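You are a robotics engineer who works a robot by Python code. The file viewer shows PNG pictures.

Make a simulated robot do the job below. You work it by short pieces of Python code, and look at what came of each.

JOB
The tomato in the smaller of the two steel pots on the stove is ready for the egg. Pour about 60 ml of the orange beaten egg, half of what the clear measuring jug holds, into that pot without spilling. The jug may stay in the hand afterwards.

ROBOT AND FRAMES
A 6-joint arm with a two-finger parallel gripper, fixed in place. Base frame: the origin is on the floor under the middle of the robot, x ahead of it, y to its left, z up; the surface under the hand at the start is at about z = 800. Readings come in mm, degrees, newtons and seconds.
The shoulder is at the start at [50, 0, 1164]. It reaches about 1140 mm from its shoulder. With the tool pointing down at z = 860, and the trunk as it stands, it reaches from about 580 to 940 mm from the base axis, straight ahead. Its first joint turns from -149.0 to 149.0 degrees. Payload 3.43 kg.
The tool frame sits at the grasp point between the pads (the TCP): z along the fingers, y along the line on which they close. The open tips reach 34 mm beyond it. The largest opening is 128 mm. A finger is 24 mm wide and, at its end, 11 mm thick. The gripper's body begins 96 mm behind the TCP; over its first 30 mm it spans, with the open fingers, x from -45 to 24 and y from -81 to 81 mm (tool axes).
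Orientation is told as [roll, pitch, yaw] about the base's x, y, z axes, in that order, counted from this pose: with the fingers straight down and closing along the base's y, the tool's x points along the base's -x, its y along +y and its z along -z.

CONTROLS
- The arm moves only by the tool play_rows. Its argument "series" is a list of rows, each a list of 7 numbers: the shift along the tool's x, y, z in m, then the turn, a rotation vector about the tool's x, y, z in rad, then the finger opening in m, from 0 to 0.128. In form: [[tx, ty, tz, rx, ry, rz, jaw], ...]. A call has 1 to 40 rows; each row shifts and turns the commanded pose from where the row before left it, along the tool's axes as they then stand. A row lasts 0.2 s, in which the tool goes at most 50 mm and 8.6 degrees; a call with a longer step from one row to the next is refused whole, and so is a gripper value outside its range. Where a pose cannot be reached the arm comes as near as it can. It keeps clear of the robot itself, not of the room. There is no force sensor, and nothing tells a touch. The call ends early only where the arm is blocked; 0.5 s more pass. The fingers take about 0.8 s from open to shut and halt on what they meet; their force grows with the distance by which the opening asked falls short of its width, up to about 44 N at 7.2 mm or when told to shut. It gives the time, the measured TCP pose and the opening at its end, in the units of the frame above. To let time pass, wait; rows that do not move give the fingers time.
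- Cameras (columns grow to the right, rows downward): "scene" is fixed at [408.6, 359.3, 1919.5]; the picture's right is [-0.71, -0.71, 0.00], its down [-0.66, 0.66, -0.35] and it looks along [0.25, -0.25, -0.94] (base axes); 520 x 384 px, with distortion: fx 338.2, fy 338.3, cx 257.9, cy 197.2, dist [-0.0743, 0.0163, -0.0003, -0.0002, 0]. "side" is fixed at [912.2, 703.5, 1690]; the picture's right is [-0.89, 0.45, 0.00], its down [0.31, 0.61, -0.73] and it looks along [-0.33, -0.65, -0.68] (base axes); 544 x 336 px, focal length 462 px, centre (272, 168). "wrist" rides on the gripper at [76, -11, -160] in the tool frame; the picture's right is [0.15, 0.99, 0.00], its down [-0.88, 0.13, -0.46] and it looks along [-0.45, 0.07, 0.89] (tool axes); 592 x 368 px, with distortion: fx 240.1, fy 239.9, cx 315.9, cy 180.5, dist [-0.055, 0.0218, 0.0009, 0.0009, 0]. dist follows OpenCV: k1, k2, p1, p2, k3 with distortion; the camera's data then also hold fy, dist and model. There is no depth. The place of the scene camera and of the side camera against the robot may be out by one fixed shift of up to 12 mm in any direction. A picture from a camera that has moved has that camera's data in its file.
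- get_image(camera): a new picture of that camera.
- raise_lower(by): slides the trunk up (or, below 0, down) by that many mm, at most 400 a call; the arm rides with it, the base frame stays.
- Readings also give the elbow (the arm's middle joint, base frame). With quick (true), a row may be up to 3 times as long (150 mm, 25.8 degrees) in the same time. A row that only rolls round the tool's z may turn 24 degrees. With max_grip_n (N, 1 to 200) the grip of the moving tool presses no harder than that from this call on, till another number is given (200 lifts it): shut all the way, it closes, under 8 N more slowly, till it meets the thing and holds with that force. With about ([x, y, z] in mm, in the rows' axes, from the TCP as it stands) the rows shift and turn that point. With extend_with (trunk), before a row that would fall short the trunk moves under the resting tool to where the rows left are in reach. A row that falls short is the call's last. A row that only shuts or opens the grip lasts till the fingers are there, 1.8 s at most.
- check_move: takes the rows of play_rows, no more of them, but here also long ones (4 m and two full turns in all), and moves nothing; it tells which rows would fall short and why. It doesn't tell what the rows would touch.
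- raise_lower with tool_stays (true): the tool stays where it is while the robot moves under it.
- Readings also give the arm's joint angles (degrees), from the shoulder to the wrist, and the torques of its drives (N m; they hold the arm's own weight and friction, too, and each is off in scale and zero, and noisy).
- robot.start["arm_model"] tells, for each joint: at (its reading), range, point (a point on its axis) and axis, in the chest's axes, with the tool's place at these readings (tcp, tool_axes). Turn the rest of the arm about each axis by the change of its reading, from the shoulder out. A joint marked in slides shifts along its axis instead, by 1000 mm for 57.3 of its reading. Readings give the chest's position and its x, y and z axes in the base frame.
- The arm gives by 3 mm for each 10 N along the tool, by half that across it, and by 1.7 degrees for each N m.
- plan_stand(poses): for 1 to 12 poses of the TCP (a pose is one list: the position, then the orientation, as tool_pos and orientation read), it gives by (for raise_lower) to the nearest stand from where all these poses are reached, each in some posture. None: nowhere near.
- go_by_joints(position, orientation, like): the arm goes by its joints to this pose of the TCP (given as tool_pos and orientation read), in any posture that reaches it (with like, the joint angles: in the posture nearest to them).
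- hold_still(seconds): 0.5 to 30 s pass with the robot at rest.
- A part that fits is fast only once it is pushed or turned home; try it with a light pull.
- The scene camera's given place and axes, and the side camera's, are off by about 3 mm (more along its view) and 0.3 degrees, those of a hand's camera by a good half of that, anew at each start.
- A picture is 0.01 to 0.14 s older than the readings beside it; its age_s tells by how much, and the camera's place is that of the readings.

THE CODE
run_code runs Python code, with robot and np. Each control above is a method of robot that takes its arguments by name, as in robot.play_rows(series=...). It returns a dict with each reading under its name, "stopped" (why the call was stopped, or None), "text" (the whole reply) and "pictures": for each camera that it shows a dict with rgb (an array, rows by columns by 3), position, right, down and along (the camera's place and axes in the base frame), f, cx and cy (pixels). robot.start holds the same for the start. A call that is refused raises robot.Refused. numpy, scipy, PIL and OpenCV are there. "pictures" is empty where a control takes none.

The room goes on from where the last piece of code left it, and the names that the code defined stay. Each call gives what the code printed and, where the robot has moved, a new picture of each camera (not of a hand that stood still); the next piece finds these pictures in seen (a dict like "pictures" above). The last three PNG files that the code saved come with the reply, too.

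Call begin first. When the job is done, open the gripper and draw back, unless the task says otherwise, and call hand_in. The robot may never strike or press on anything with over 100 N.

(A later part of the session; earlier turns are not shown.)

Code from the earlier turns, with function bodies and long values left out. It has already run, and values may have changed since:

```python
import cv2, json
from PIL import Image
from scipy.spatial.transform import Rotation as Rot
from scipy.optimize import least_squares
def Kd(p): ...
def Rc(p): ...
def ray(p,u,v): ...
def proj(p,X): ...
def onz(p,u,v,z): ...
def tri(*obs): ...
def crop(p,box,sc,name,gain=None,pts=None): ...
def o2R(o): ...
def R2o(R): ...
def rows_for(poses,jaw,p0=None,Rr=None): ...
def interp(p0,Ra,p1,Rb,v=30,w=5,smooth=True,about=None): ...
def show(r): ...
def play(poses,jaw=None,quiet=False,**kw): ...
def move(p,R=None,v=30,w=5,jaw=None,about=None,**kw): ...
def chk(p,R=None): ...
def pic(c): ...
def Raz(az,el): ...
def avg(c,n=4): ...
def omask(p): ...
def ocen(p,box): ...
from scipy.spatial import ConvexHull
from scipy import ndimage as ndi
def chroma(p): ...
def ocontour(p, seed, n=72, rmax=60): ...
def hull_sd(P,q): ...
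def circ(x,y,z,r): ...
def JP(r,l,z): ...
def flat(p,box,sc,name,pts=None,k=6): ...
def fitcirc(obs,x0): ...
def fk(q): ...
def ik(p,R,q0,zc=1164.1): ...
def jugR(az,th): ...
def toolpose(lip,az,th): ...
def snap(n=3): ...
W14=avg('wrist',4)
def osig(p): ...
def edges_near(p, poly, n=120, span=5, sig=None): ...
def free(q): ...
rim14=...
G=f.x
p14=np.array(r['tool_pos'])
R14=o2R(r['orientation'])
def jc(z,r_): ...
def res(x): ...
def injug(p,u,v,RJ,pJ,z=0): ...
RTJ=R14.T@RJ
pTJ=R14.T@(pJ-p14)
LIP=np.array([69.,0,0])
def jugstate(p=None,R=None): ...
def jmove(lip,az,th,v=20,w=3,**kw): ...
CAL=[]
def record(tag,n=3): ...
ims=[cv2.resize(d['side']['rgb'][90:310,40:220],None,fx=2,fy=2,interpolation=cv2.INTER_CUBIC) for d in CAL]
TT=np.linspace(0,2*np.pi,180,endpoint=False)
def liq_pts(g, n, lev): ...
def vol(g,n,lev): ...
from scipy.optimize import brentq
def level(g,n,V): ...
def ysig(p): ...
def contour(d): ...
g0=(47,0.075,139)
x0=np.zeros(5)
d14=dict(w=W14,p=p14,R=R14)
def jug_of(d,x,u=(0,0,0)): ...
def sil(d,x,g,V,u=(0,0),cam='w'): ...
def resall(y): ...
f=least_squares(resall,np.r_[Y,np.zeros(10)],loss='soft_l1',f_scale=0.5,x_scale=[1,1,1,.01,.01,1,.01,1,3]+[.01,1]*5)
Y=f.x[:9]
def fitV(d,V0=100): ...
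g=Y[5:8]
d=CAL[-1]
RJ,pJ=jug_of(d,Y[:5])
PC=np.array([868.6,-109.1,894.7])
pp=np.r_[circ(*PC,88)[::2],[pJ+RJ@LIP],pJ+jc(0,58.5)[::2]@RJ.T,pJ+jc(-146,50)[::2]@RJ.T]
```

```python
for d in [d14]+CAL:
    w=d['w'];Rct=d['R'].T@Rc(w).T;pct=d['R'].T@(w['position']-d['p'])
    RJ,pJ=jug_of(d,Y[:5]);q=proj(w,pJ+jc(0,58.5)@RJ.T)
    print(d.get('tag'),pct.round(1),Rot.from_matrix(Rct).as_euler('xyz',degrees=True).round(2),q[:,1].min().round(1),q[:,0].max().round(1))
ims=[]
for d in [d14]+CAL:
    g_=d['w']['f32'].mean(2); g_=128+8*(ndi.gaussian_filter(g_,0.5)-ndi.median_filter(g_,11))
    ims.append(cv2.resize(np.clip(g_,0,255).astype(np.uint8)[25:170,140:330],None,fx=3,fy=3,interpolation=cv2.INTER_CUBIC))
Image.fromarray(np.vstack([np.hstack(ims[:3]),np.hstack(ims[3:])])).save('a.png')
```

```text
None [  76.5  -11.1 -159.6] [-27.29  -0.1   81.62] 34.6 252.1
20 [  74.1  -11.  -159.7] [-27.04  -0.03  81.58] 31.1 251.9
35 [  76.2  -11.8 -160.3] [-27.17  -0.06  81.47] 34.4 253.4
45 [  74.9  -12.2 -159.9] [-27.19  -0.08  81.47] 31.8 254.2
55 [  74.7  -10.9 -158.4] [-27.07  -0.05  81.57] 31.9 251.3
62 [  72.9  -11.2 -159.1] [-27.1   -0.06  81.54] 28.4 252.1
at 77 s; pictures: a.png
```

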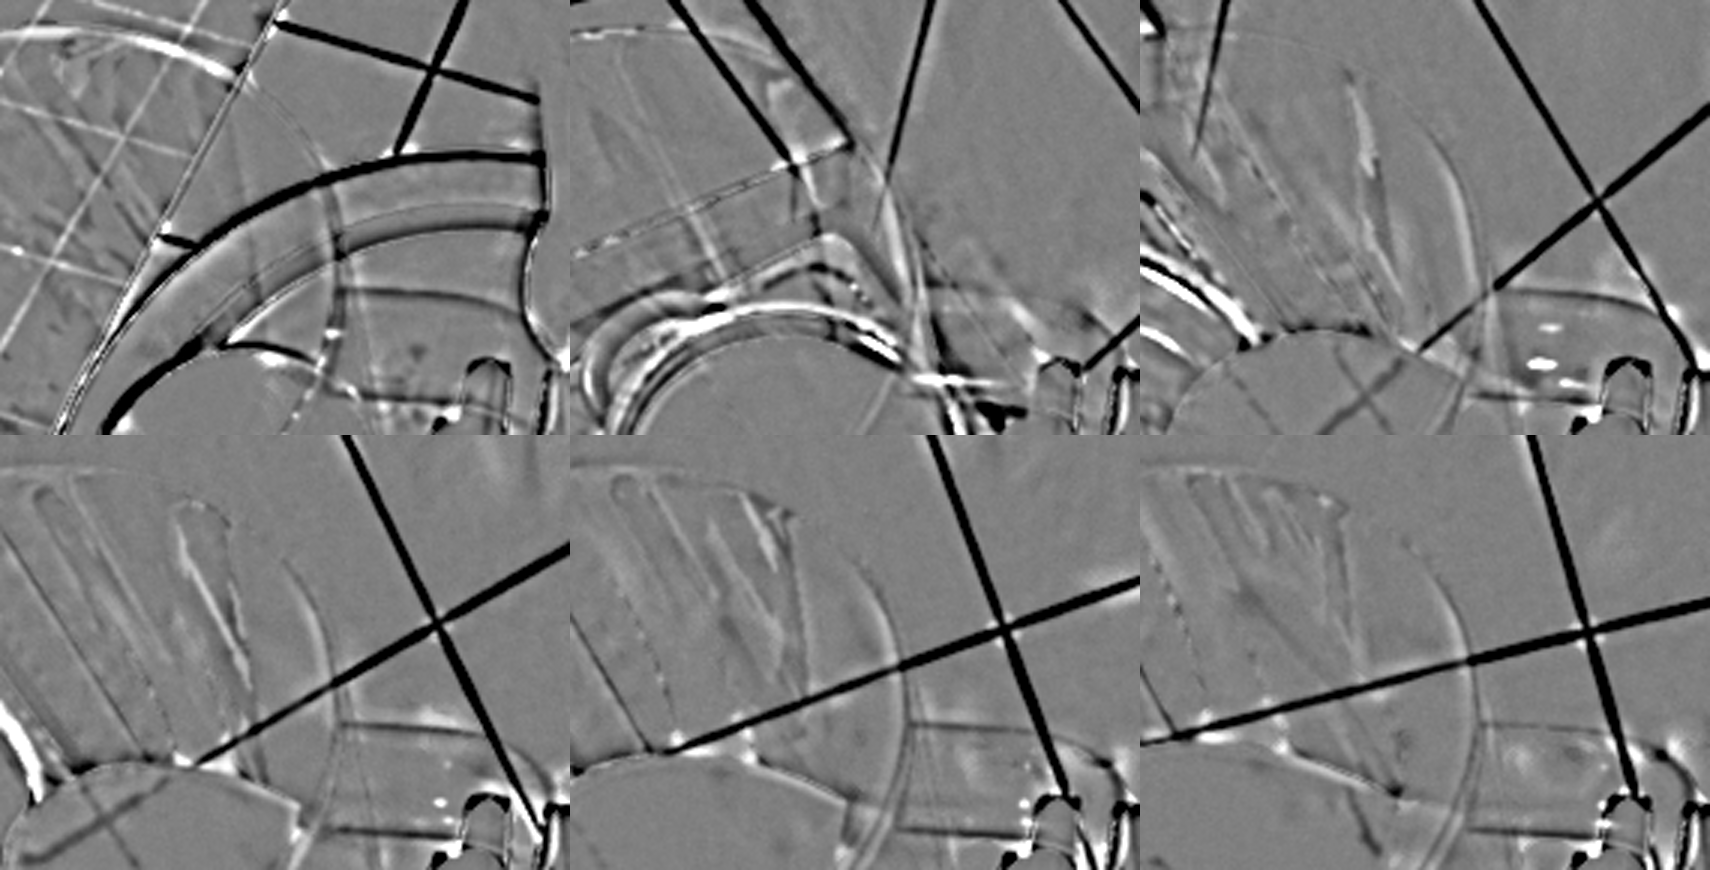

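```python
Rct0=R14.T@Rc(W14).T;pct0=R14.T@(W14['position']-p14)
def fixcam(d):
    w=d['w'];Rw=d['R']@Rct0;w['right'],w['down'],w['along']=Rw.T;w['position']=d['p']+d['R']@pct0
for d in CAL: fixcam(d)
def resall(y):
    x=y[:5];g=y[5:8];V=y[8];U=y[9:].reshape(-1,2);o=[]
    for d,u in zip(CAL[:5],U): o.append(hull_sd(sil(d,x,g,V,u),d['e']))
    RJ,pJ=jug_of(d14,x)
    o.append(1.5*hull_sd(proj(W14,pJ+jc(0,G[5])@RJ.T),rim14))
    o.append([(g[0]+g[1]*g[2]-57.3)*2]);o.append((U*[300,5]).ravel())
    return np.concatenate(o)
f=least_squares(resall,np.r_[Y,np.zeros(10)],loss='soft_l1',f_scale=0.5,x_scale=[1,1,1,.01,.01,1,.01,1,3]+[.01,1]*5);Y=f.x[:9]
print(Y[:3].round(1),np.degrees(Y[3:5]).round(2),Y[5:].round(3),np.median(abs(f.fun)),(f.x[9:].reshape(-1,2)*[57.3,1]).round(2))
def fitV(d,V0=100):
    f=least_squares(lambda v:np.r_[hull_sd(sil(d,Y[:5],Y[5:8],v[0],v[1:]),d['e']),v[1]*300,v[2]*5],[V0,0,0],loss='soft_l1',f_scale=0.5,x_scale=[3,.01,1]);d['V']=f.x[0];d['u']=f.x[1:]
    return float(f.x[0].round(1)),(f.x[1:]*[57.3,1]).round(2),float(np.median(abs(f.fun)).round(2))
for d in CAL: print(d['tag'],fitV(d))
def clearance(lip,az,th):
    RJ=jugR(az,th);pJ=np.array(lip)-RJ@LIP
    P=np.vstack([jc(z,59.5+z*0.06) for z in np.arange(-146,1,4)])@RJ.T+pJ
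    rho=np.hypot(P[:,0]-PC[0],P[:,1]-PC[1]);dd=np.hypot(rho-86,P[:,2]-PC[2])
    return round(dd.min(),1),round(P[:,0].max())
for th,z in ((66,950),(70,940),(74,932),(78,928)): print(th,z,clearance([867,-109,z],133,th))
def meas(tag,n=2,wait=1.5):
    r=robot.hold_still(seconds=wait);w=avg('wrist',n)
    d=dict(tag=tag,w=w,p=np.array(r['tool_pos']),R=o2R(r['orientation']),tq=r['joint torques'],side=pic('side'),scene=pic('scene'),gap=r['finger_gap'])
    fixcam(d);contour(d);CAL.append(d);l,e=jugstate(d['p'],d['R']);print(tag,'t',r['clock'],l.round(0),e.round(1),'V',fitV(d),d['tq']);return d
jmove([866,-109,950],133,66,v=6,w=1);d=meas(66)
crop(d['w'],(0,20,300,250),4,'a.png');crop(d['side'],(40,100,200,260),6,'b.png')
```

```text
[-0.  -0.1 -0.1] [0.15 0.07] [ 47.785   0.059 139.392 119.119] 0.11944106566861024 [[-0.03  0.06]
 [-0.06  0.03]
 [ 0.02 -0.  ]
 [ 0.    0.  ]
 [-0.06  0.04]]
20 (119.3, array([-0.03,  0.05]), 0.11)
35 (118.7, array([-0.06,  0.06]), 0.09)
45 (118.8, array([0.02, 0.02]), 0.1)
55 (119.3, array([ 0.  , -0.01]), 0.13)
62 (119.4, array([-0.06,  0.01]), 0.11)
66 950 (np.float64(30.7), 1017)
70 940 (np.float64(28.1), 1016)
74 932 (np.float64(27.0), 1014)
78 928 (np.float64(29.4), 1012)
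t 78.3 pos [943.4, -198.4, 1078.9] ori [71.6, 19.1, -97.0] gap 9.4 J [16.4, 102.8, 0.0, 10.6, 27.5, -34.0, 81.8] stop None
66 t 79.9 [ 869. -110.  949.] [131.9  66.   -0.8] V (100.4, array([ 3.63, -1.92]), 1.93) [-0.91, 21.16, 0.77, 7.5, 0.32, 1.97, 0.07]
at 81 s; pictures: scene, wrist, side, a.png, b.png
```

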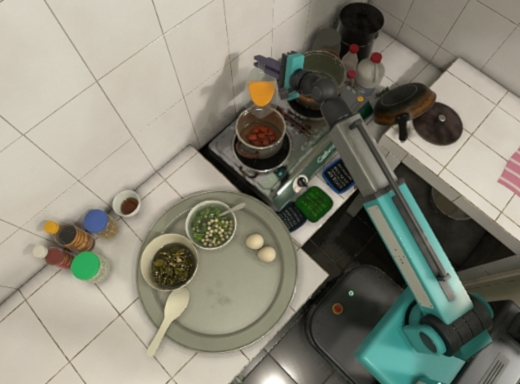

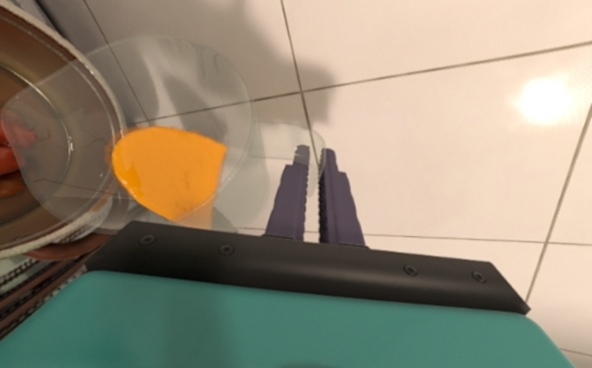

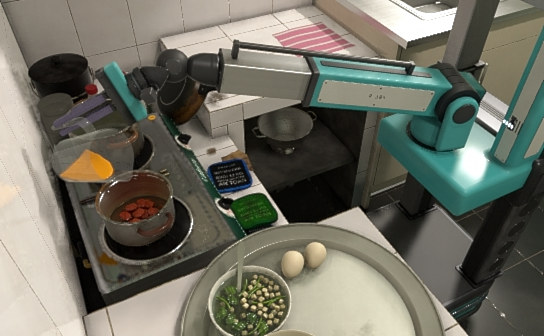

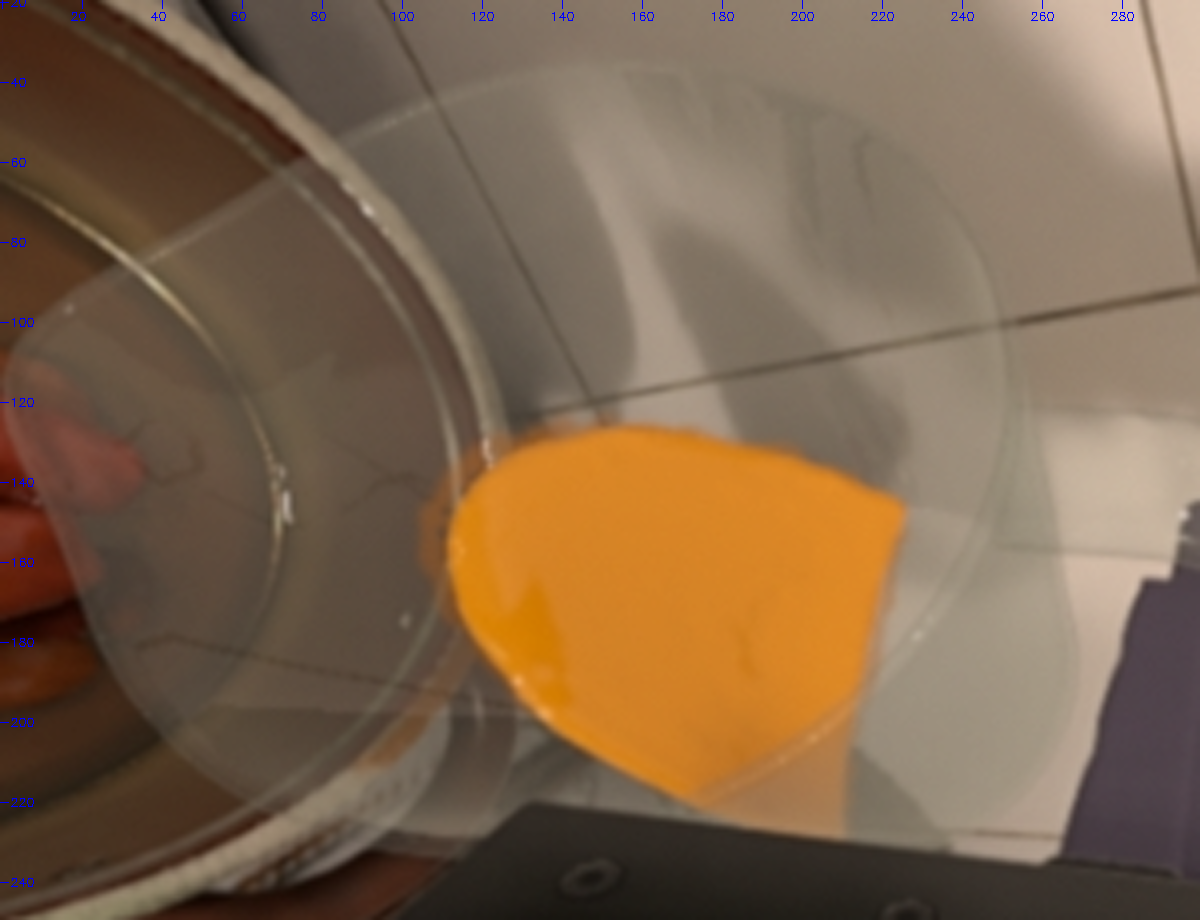

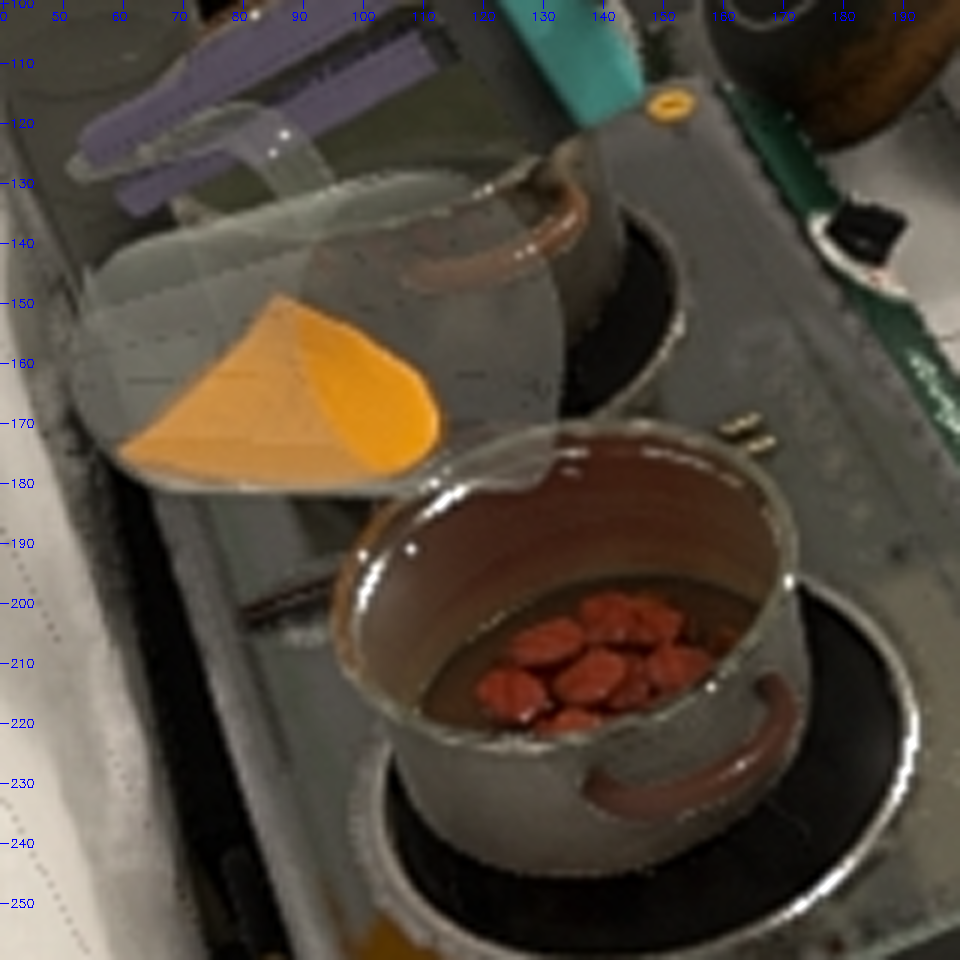

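```python
FR=[]
def quick(tag):
    w=pic('wrist');w['f32']=w['rgb'].astype(float);sd=pic('side')
    FR.append((tag,w,sd));return w,sd
def strip(fr,name):
    a=[]
    for tag,w,sd in fr:
        x=cv2.resize(w['rgb'][60:240,0:250],None,fx=1.6,fy=1.6,interpolation=cv2.INTER_CUBIC)
        y=cv2.resize(sd['rgb'][135:245,50:183],(400,330),interpolation=cv2.INTER_CUBIC)
        im=np.ascontiguousarray(np.vstack([x,y]));cv2.putText(im,str(tag),(5,20),0,0.7,(0,255,0),2);a.append(im)
    while len(a)%4: a.append(np.zeros_like(a[0]))
    Image.fromarray(np.vstack([np.hstack(a[i:i+4]) for i in range(0,len(a),4)])).save(name)
for th,z in ((69,940),(71,935),(73,930)):
    jmove([864,-108,z],133,th,v=5,w=0.6);robot.hold_still(seconds=0.8);quick(th)
robot.hold_still(seconds=1);quick('73+')
strip(FR,'a.png')
```

```text
t 85.0 pos [936.8, -191.2, 1073.1] ori [73.8, 17.0, -96.3] gap 9.4 J [15.9, 102.0, 0.0, 9.8, 28.1, -31.0, 79.1] stop None
t 87.5 pos [932.2, -186.4, 1072.9] ori [75.0, 16.0, -95.9] gap 9.4 J [15.6, 101.6, 0.0, 9.4, 28.3, -29.3, 77.8] stop None
t 90.2 pos [930.1, -185.0, 1071.5] ori [76.6, 14.5, -95.5] gap 9.4 J [15.3, 101.1, 0.0, 9.0, 28.9, -27.4, 75.8] stop None
at 92 s; pictures: scene, wrist, side, a.png
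```

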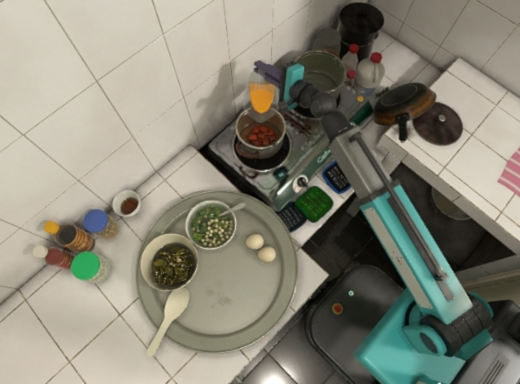

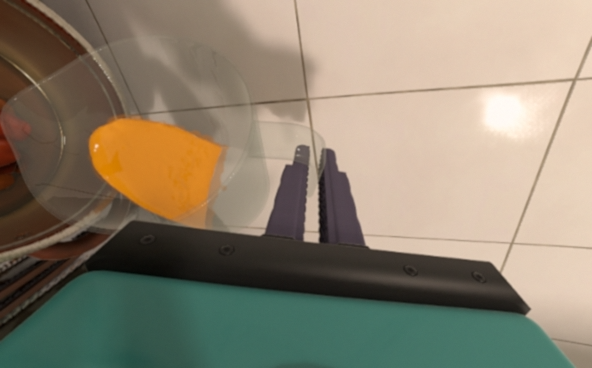

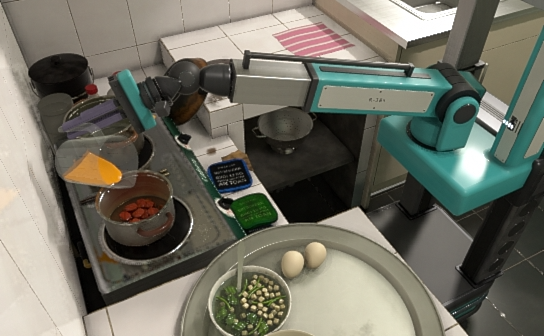

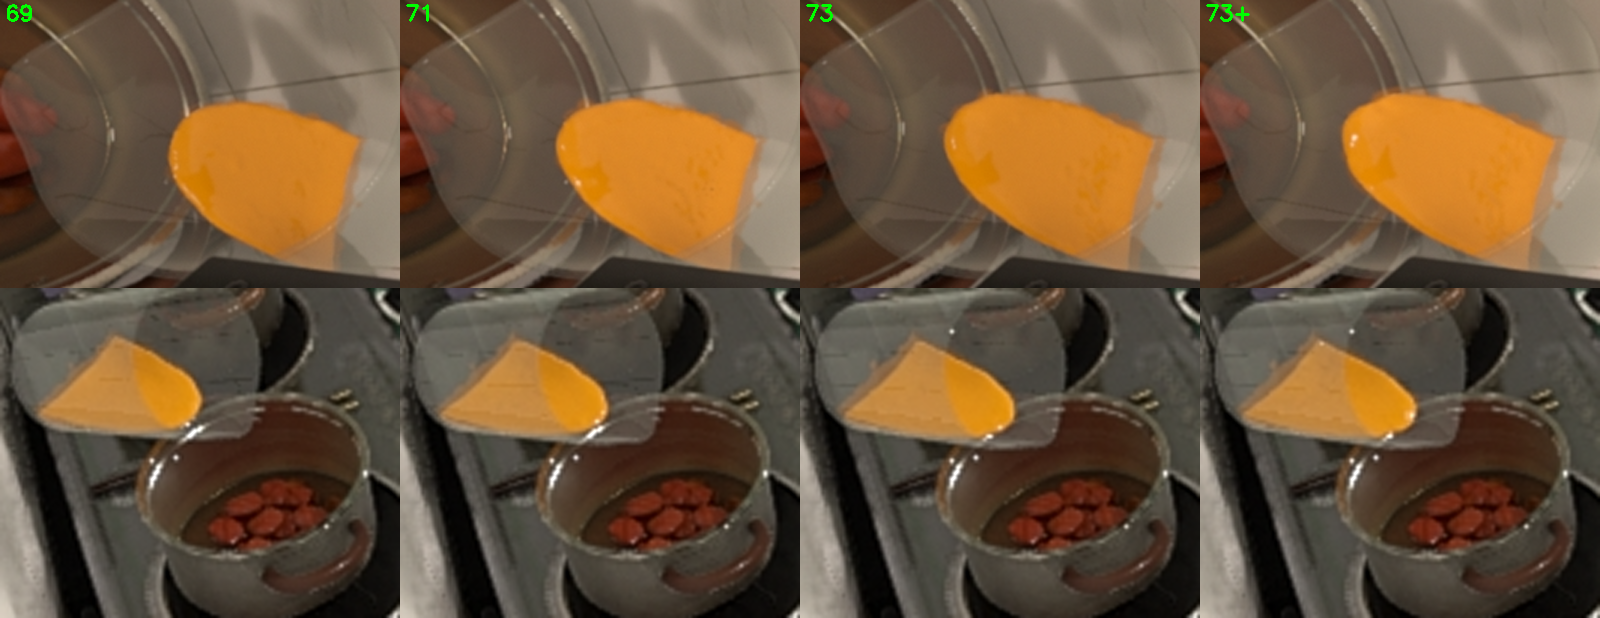

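```python
def front(w):
    a=w['rgb'].astype(float);m=((a[...,0]-a[...,2])>110)&(a[...,1]>0.5*a[...,0])&(a[...,0]>150);m[:,285:]=False
    ys,xs=np.nonzero(ndi.binary_opening(m));
    c=(a[...,0]-a[...,2])[165:185].mean(0);u=np.nonzero(c[:260]>100)[0].max();u=u+(c[u]-100)/(c[u]-c[u+1])
    return int(xs.min()),round(float(u),1),int(m.sum())
for t_,w,sd in FR: print(t_,front(w))
FR=[]
for th in (74,75,76,77):
    jmove([864,-108,927],133,th,v=5,w=0.6,quiet=True);robot.hold_still(seconds=1.0);w,sd=quick(th);fr=front(w);print(th,fr)
    if fr[0]<45: break
strip(FR,'a.png')
```

```text
69 (106, 216.5, 8195)
71 (98, 215.6, 8739)
73 (90, 213.7, 9275)
73+ (89, 214.1, 9505)
74 (83, 213.1, 10001)
75 (67, 210.9, 10705)
76 (50, 210.2, 11774)
77 (18, 209.3, 13481)
at 101 s; pictures: scene, wrist, side, a.png
```

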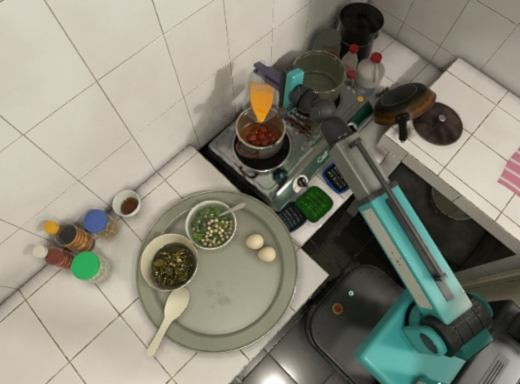

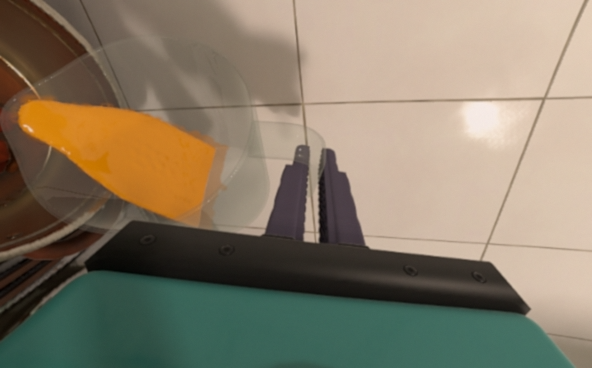

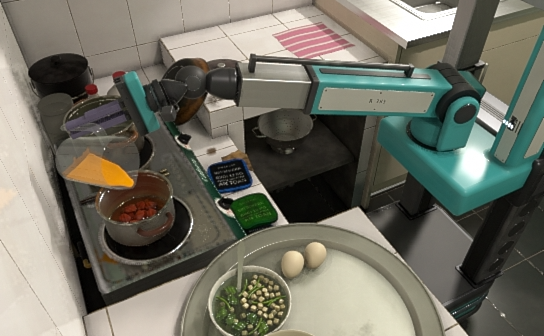

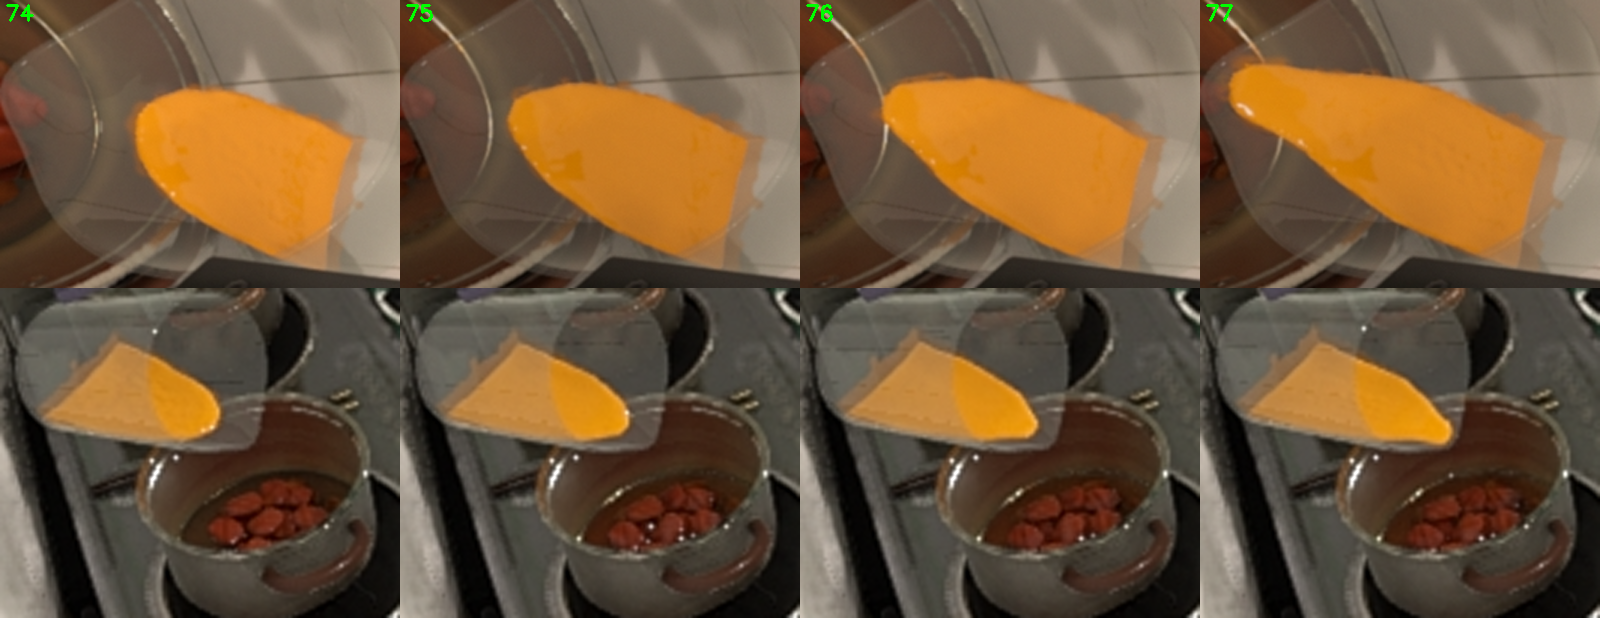

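```python
g=Y[5:8]
def u_ideal(th,V):
    p,R=toolpose([864,-108,927],133,th);w=dict(W14);d=dict(w=w,p=p,R=R);fixcam(d)
    q=sil(d,Y[:5],g,V);h=ConvexHull(q);eq=h.equations
    return min([-(e[1]*175+e[2])/e[0] for e in eq if e[0]>1e-3])
print([(th,round(u-u_ideal(th,119),1)) for th,u in ((69,216.5),(71,215.6),(73,214),(74,213.1),(75,210.9),(76,210.2),(77,209.3))])
OFF=209.3-u_ideal(77,119)
def Vu(th,u): return round(brentq(lambda V:u_ideal(th,V)+OFF-u,5,200,xtol=0.2))
FR=[]
w,sd=quick('77');print(front(w))
jmove([864,-108,925],133,78.5,v=5,w=0.6)
for i in range(7):
    w,sd=quick('78.5 %d'%i);fr=front(w);r=robot.hold_still(seconds=0.5);print(r['clock'],fr)
    if fr[1]<199: break
print([Vu(78.5,front(w)[1]) for t_,w,sd in FR[1:]])
strip(FR,'a.png')
```

```text
[(69, np.float64(1.7)), (71, np.float64(2.6)), (73, np.float64(2.9)), (74, np.float64(3.0)), (75, np.float64(1.8)), (76, np.float64(2.1)), (77, np.float64(2.3))]
(18, 209.5, 13537)
t 104.6 pos [920.5, -173.8, 1074.9] ori [80.8, 10.5, -94.7] gap 9.4 J [14.4, 100.3, 0.0, 7.9, 30.8, -22.4, 69.9] stop None
105.4 (0, 208.5, 14797)
106.4 (0, 207.3, 14973)
107.4 (0, 207.4, 15002)
108.2 (0, 207.7, 15107)
109.1 (0, 207.5, 15019)
110.0 (0, 207.8, 15145)
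110.8 (0, 207.5, 15043)
[128, 115, 116, 119, 117, 120, 117]
at 111 s; pictures: scene, wrist, side, a.png
```

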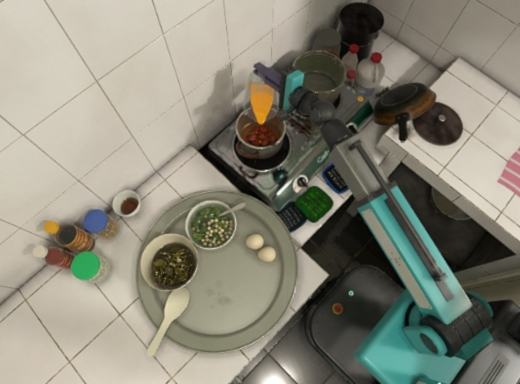

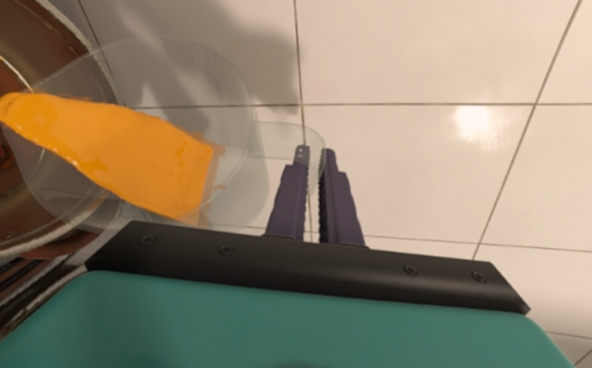

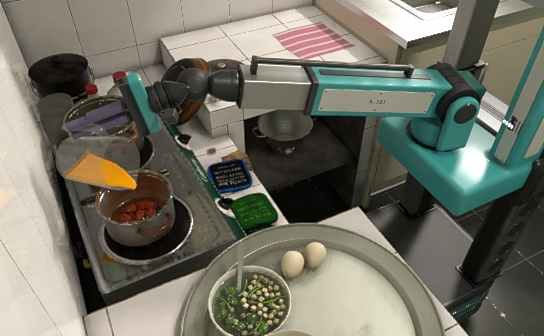

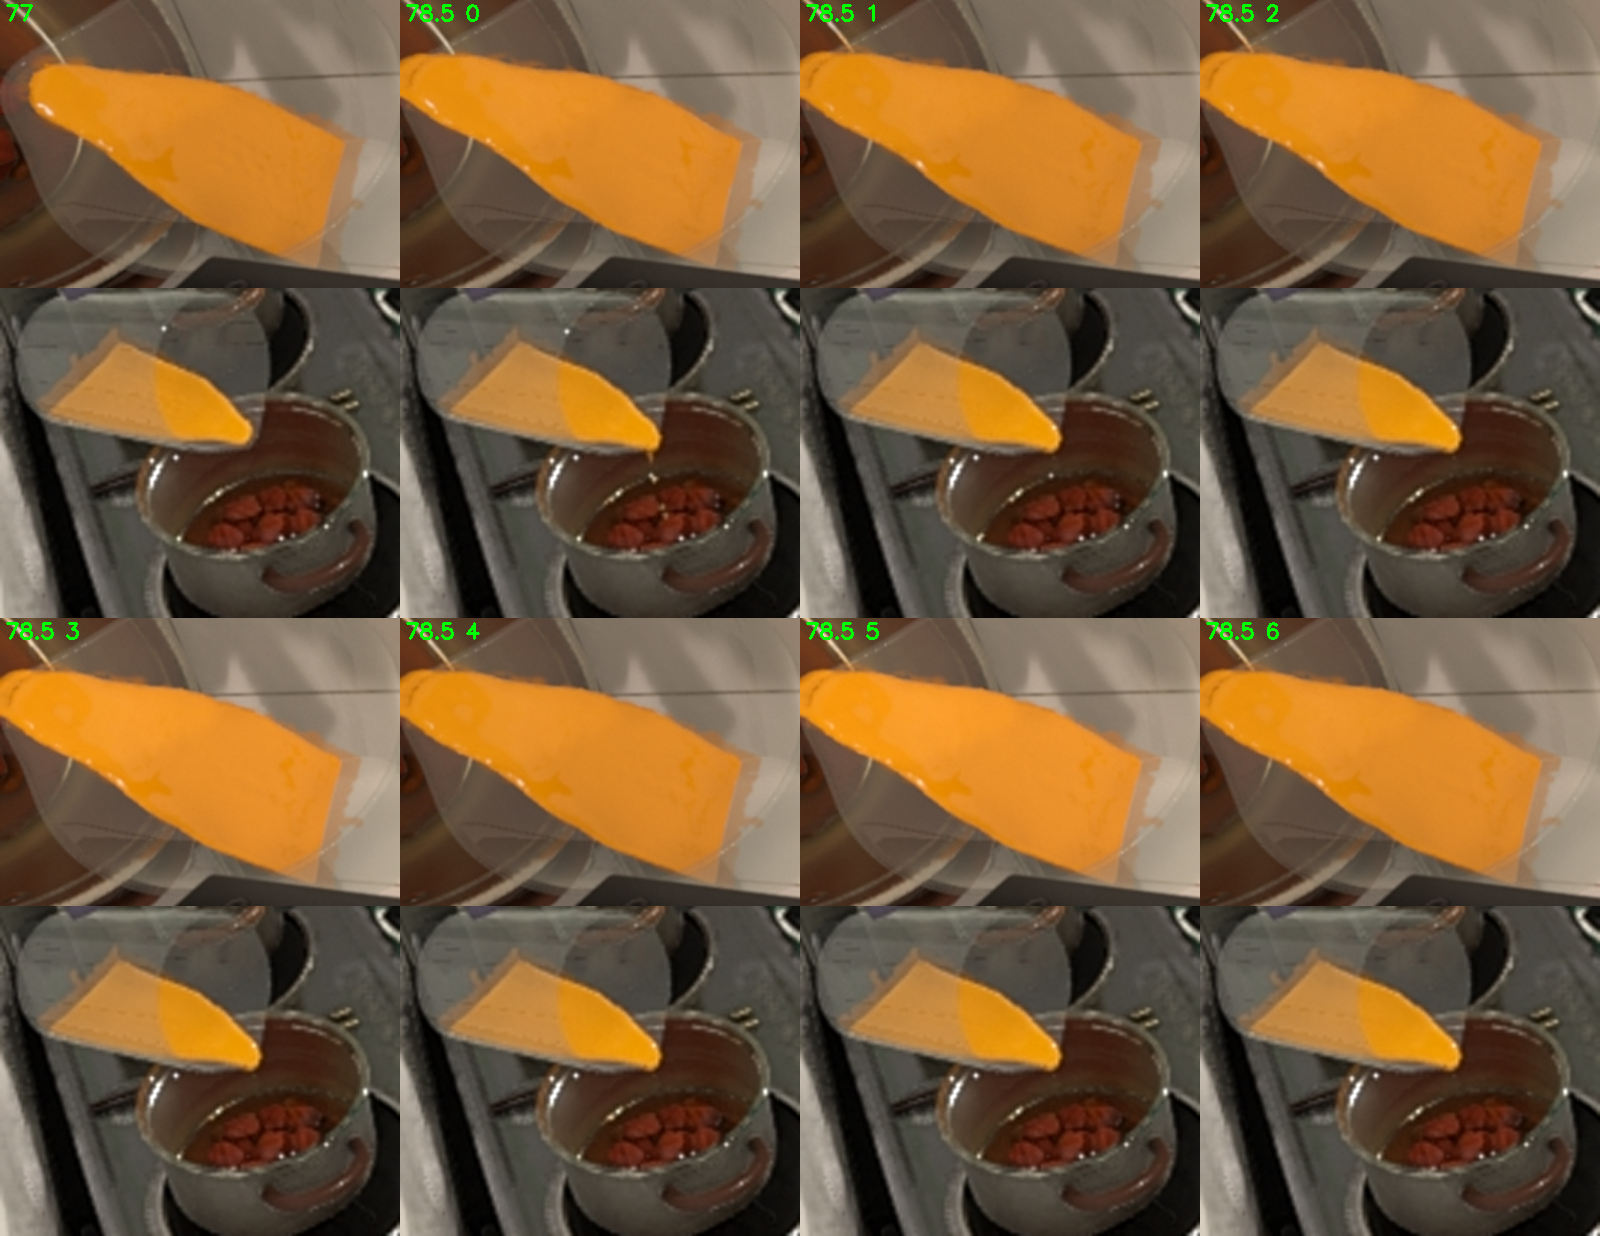

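```python
FR=[]
for th in (80,81):
    jmove([864,-108,923],133,th,v=5,w=0.6)
    for i in range(4):
        w,sd=quick('%g %d'%(th,i));fr=front(w);v_=Vu(th,fr[1]);print(th,fr,v_)
        if v_<72: break
        r=robot.hold_still(seconds=0.5)
    if v_<80:
        jmove([864,-108,935],133,73,v=8,w=2);break
strip(FR,'a.png')
```

```text
t 114.5 pos [917.0, -170.0, 1075.7] ori [81.9, 9.4, -94.5] gap 9.4 J [14.1, 100.0, 0.0, 7.6, 31.8, -21.0, 68.0] stop None
80 (0, 205.9, 15408) 117
80 (0, 204.0, 9824) 97
80 (0, 204.3, 13586) 100
80 (0, 204.0, 13298) 97
t 119.0 pos [916.7, -168.8, 1077.8] ori [83.0, 9.2, -94.2] gap 9.4 J [14.0, 99.7, 0.0, 7.5, 33.3, -19.8, 66.2] stop None
81 (1, 202.0, 5294) 87
81 (0, 202.3, 13778) 90
81 (0, 201.3, 12238) 80
81 (0, 201.7, 14201) 84
at 122 s; pictures: scene, wrist, side, a.png
```

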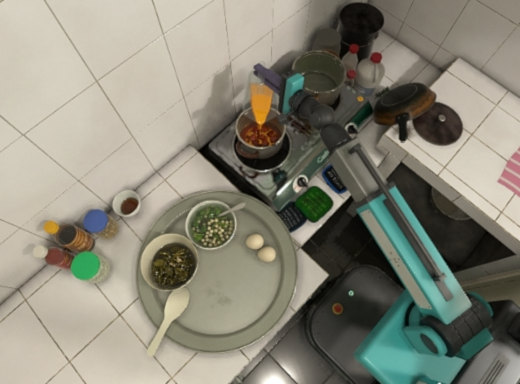

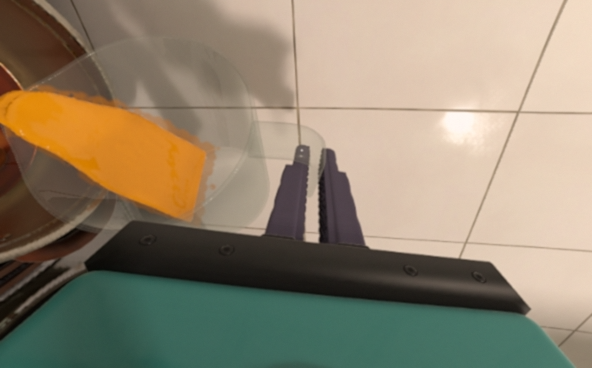

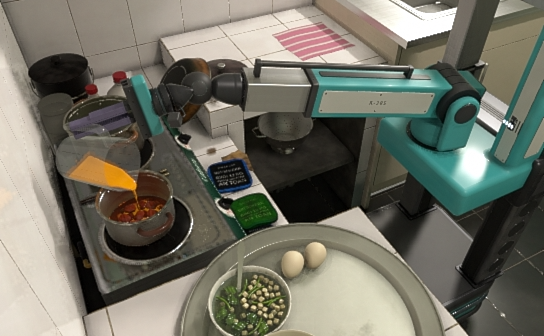

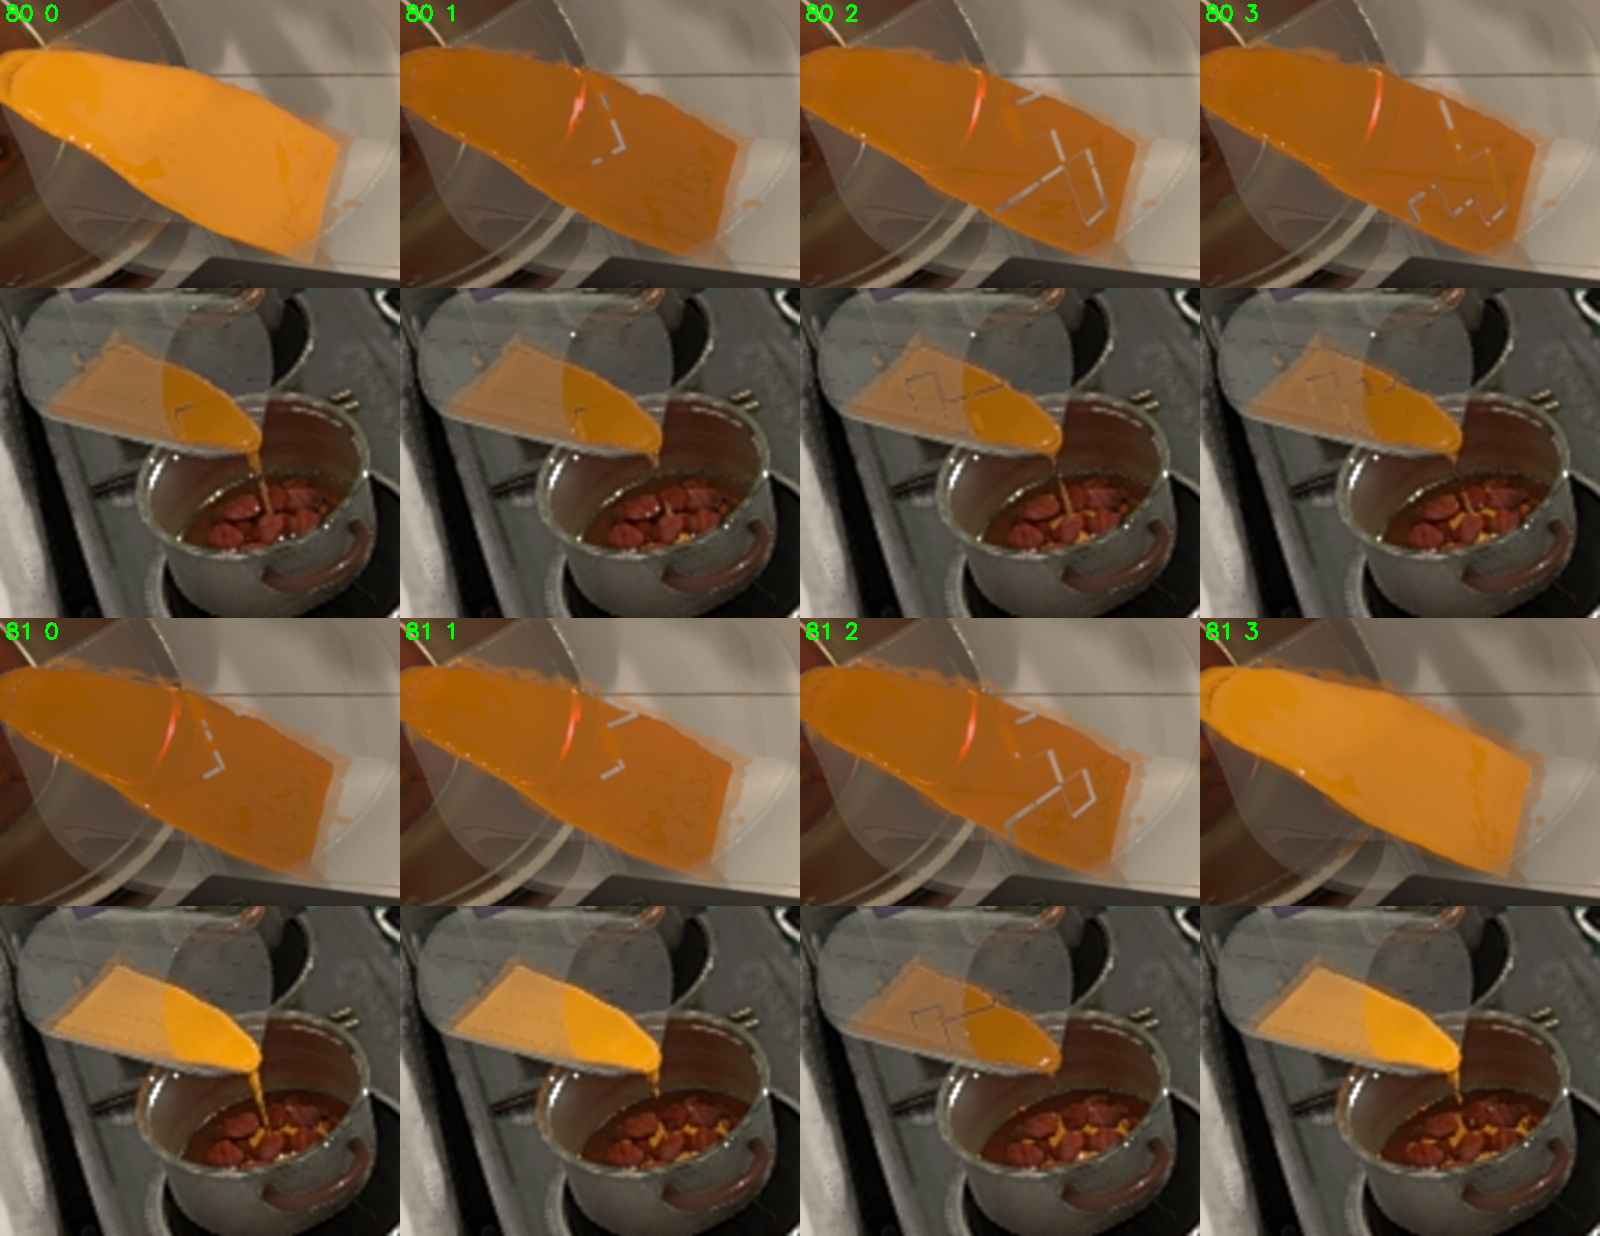

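```python
w,sd=quick('81 end');print(front(w),Vu(81,front(w)[1]))
jmove([864,-108,935],133,72,v=8,w=2);robot.hold_still(seconds=1.5)
jmove([864,-109,975],133,62,v=8,w=1.5);d=meas('b62',wait=2)
jmove([858,-107,1000],133,55,v=10,w=2);d=meas('b55',wait=3)
crop(d['w'],(0,20,300,250),4,'a.png',pts=sil(d,Y[:5],g,d['V'],d['u']));crop(d['side'],(40,100,220,290),6,'b.png')
```

```text
(0, 201.2, 13754) 79
t 127.2 pos [930.5, -185.7, 1074.5] ori [76.0, 14.9, -95.6] gap 9.3 J [15.4, 101.5, 0.0, 9.1, 28.5, -28.3, 76.6] stop None
t 131.3 pos [947.6, -203.0, 1093.9] ori [68.1, 21.3, -98.1] gap 9.3 J [17.1, 104.8, 0.0, 11.5, 26.5, -38.9, 85.4] stop None
b62 t 133.4 [ 866. -109.  972.] [132.8  62.2   0. ] V (362.1, array([ 0.03, -5.84]), 15.04) [-0.6, 20.81, 0.67, 8.42, 0.29, 1.92, 0.15]
t 135.7 pos [950.3, -211.9, 1104.9] ori [62.2, 25.6, -100.2] gap 9.3 J [18.1, 106.5, 0.0, 12.8, 26.4, -46.0, 90.4] stop None
b55 t 138.8 [ 860. -107. 1000.] [132.7  55.1  -0.3] V (80.7, array([-0.11, -0.  ]), 0.14) [-1.14, 21.59, 0.46, 9.76, 0.47, 1.83, 0.07]
at 139 s; pictures: scene, wrist, side, a.png, b.png
```

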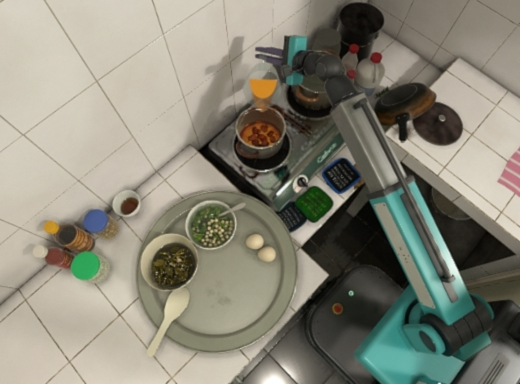

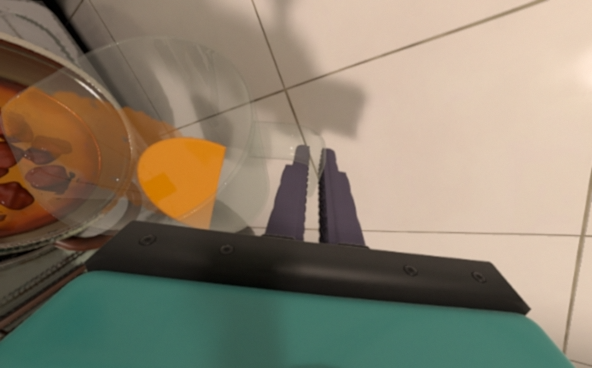

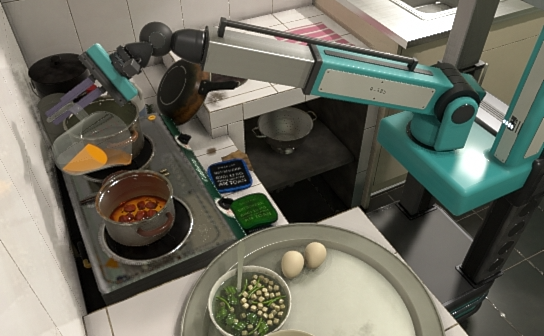

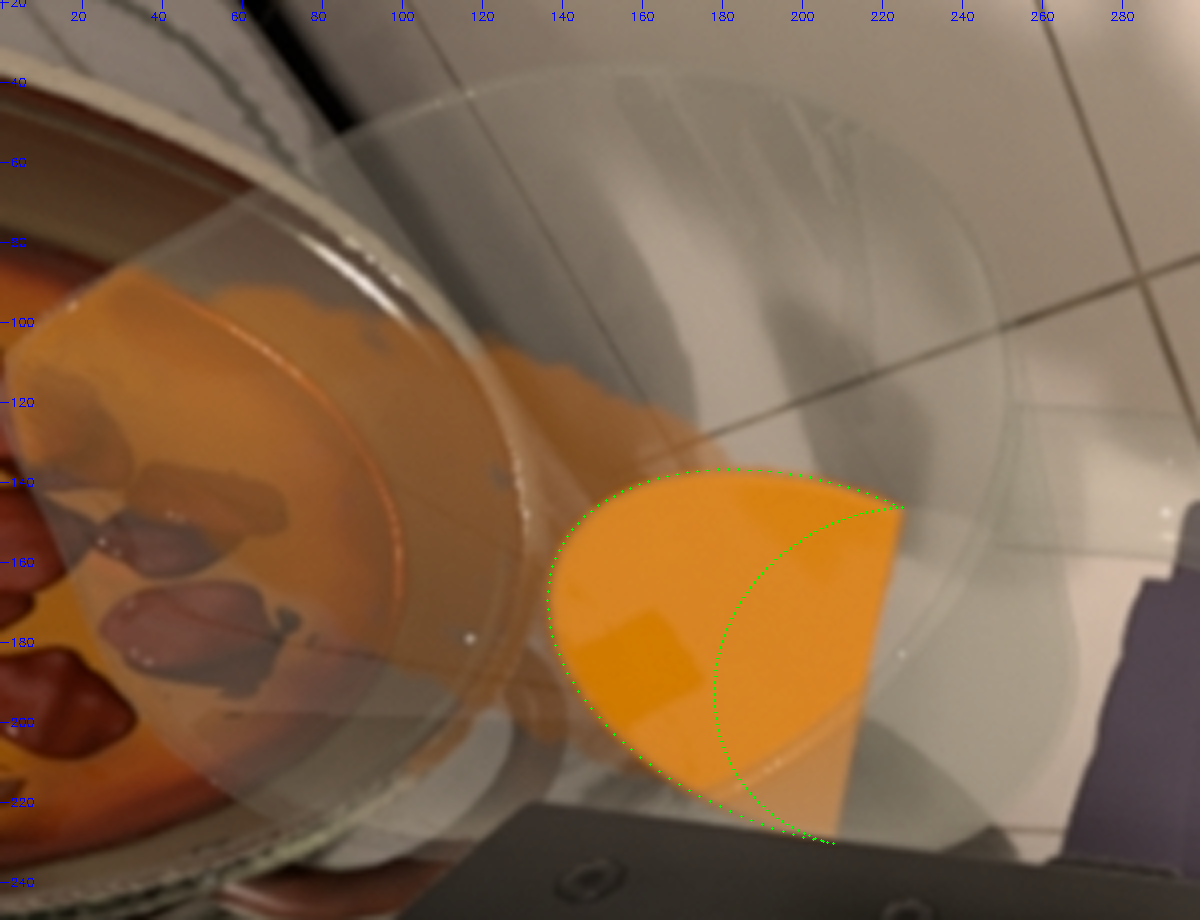

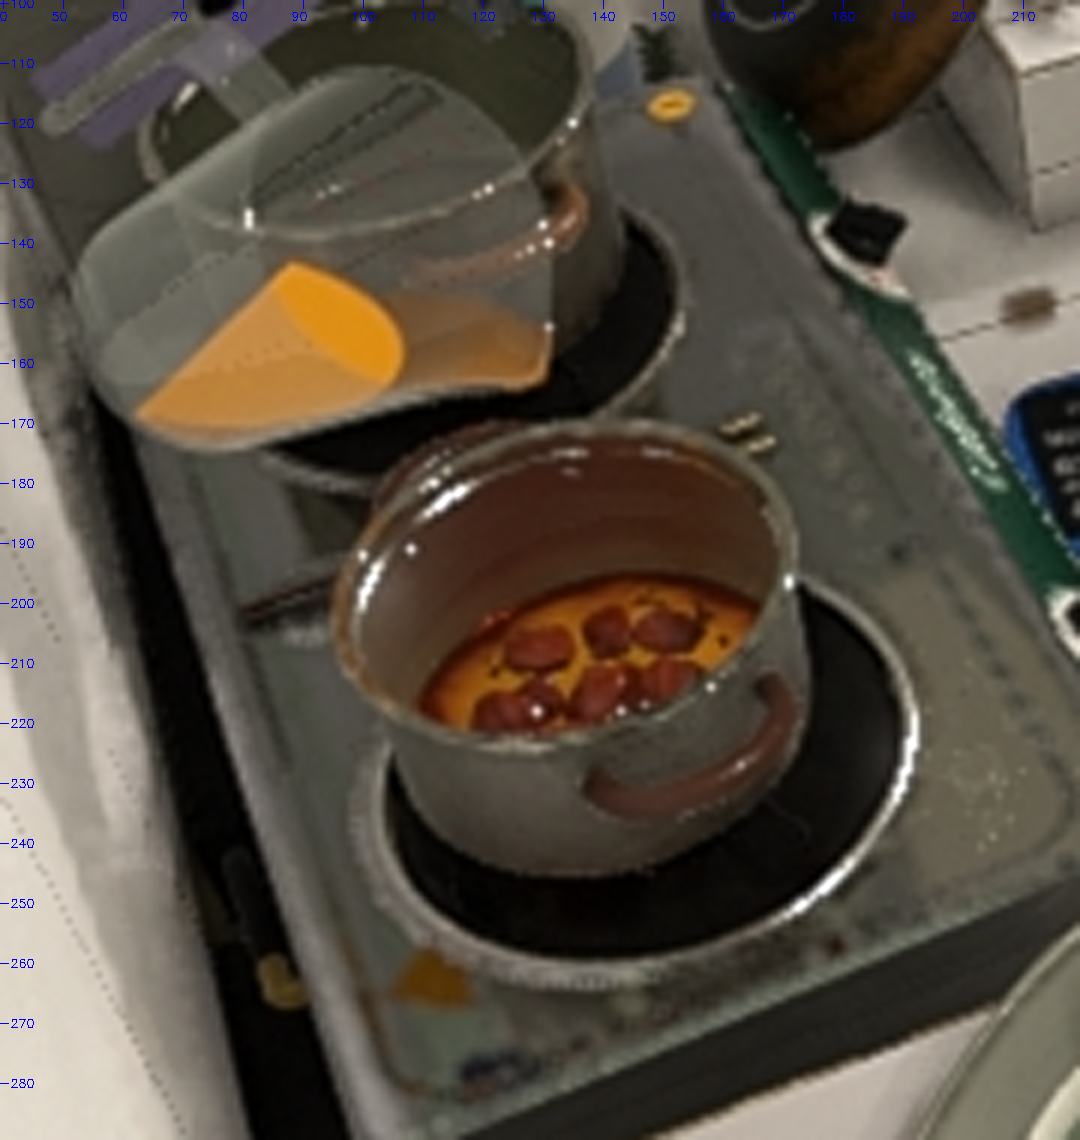

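```python
FR=[]
jmove([864,-109,975],133,62,v=10,w=2,quiet=True)
jmove([864,-108,935],133,73,v=8,w=2,quiet=True)
jmove([864,-108,923],133,80,v=5,w=1,quiet=True)
r=jmove([864,-108,922],133,82.3,v=5,w=0.6);print(jugstate(np.array(r['tool_pos']),o2R(r['orientation'])))
hist=[]
for i in range(8):
    w,sd=quick('82.3 %d'%i);fr=front(w);v_=Vu(82.3,fr[1]);hist.append(v_);print(fr,v_)
    if len(hist)>=2 and np.mean(hist[-2:])<61: break
    r=robot.hold_still(seconds=0.5)
jmove([864,-108,935],133,72,v=8,w=2);robot.hold_still(seconds=1.5)
jmove([864,-109,975],133,62,v=8,w=1.5,quiet=True)
jmove([858,-107,1000],133,55,v=10,w=2,quiet=True);d=meas('c55',wait=4)
strip(FR,'a.png')
crop(d['w'],(0,20,300,250),4,'b.png',pts=sil(d,Y[:5],g,d['V'],d['u']))
```

```text
t 149.6 pos [911.7, -165.2, 1077.2] ori [83.6, 8.3, -94.3] gap 9.3 J [13.8, 99.6, 0.0, 7.2, 33.7, -19.1, 64.9] stop None
(array([ 863.72148987, -106.1723174 ,  920.63322427]), array([131.67647012,  81.96099991,  -0.92243821]))
(2, 202.0, 11229) 102
(0, 202.1, 12116) 103
(4, 201.4, 11237) 96
(0, 201.9, 11754) 101
(4, 201.3, 11178) 95
(4, 201.5, 11348) 97
(5, 201.2, 11106) 94
(5, 201.0, 10971) 92
t 156.8 pos [929.8, -185.7, 1074.1] ori [76.0, 14.8, -95.5] gap 9.3 J [15.5, 101.5, 0.0, 9.1, 28.5, -28.5, 76.5] stop None
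c55 t 166.7 [ 859. -107. 1000.] [133.1  55.    0.1] V (78.9, array([-0.24, -0.18]), 0.11) [-0.58, 21.57, 0.37, 10.32, 0.41, 1.76, 0.11]
at 167 s; pictures: scene, wrist, side, a.png, b.png
```

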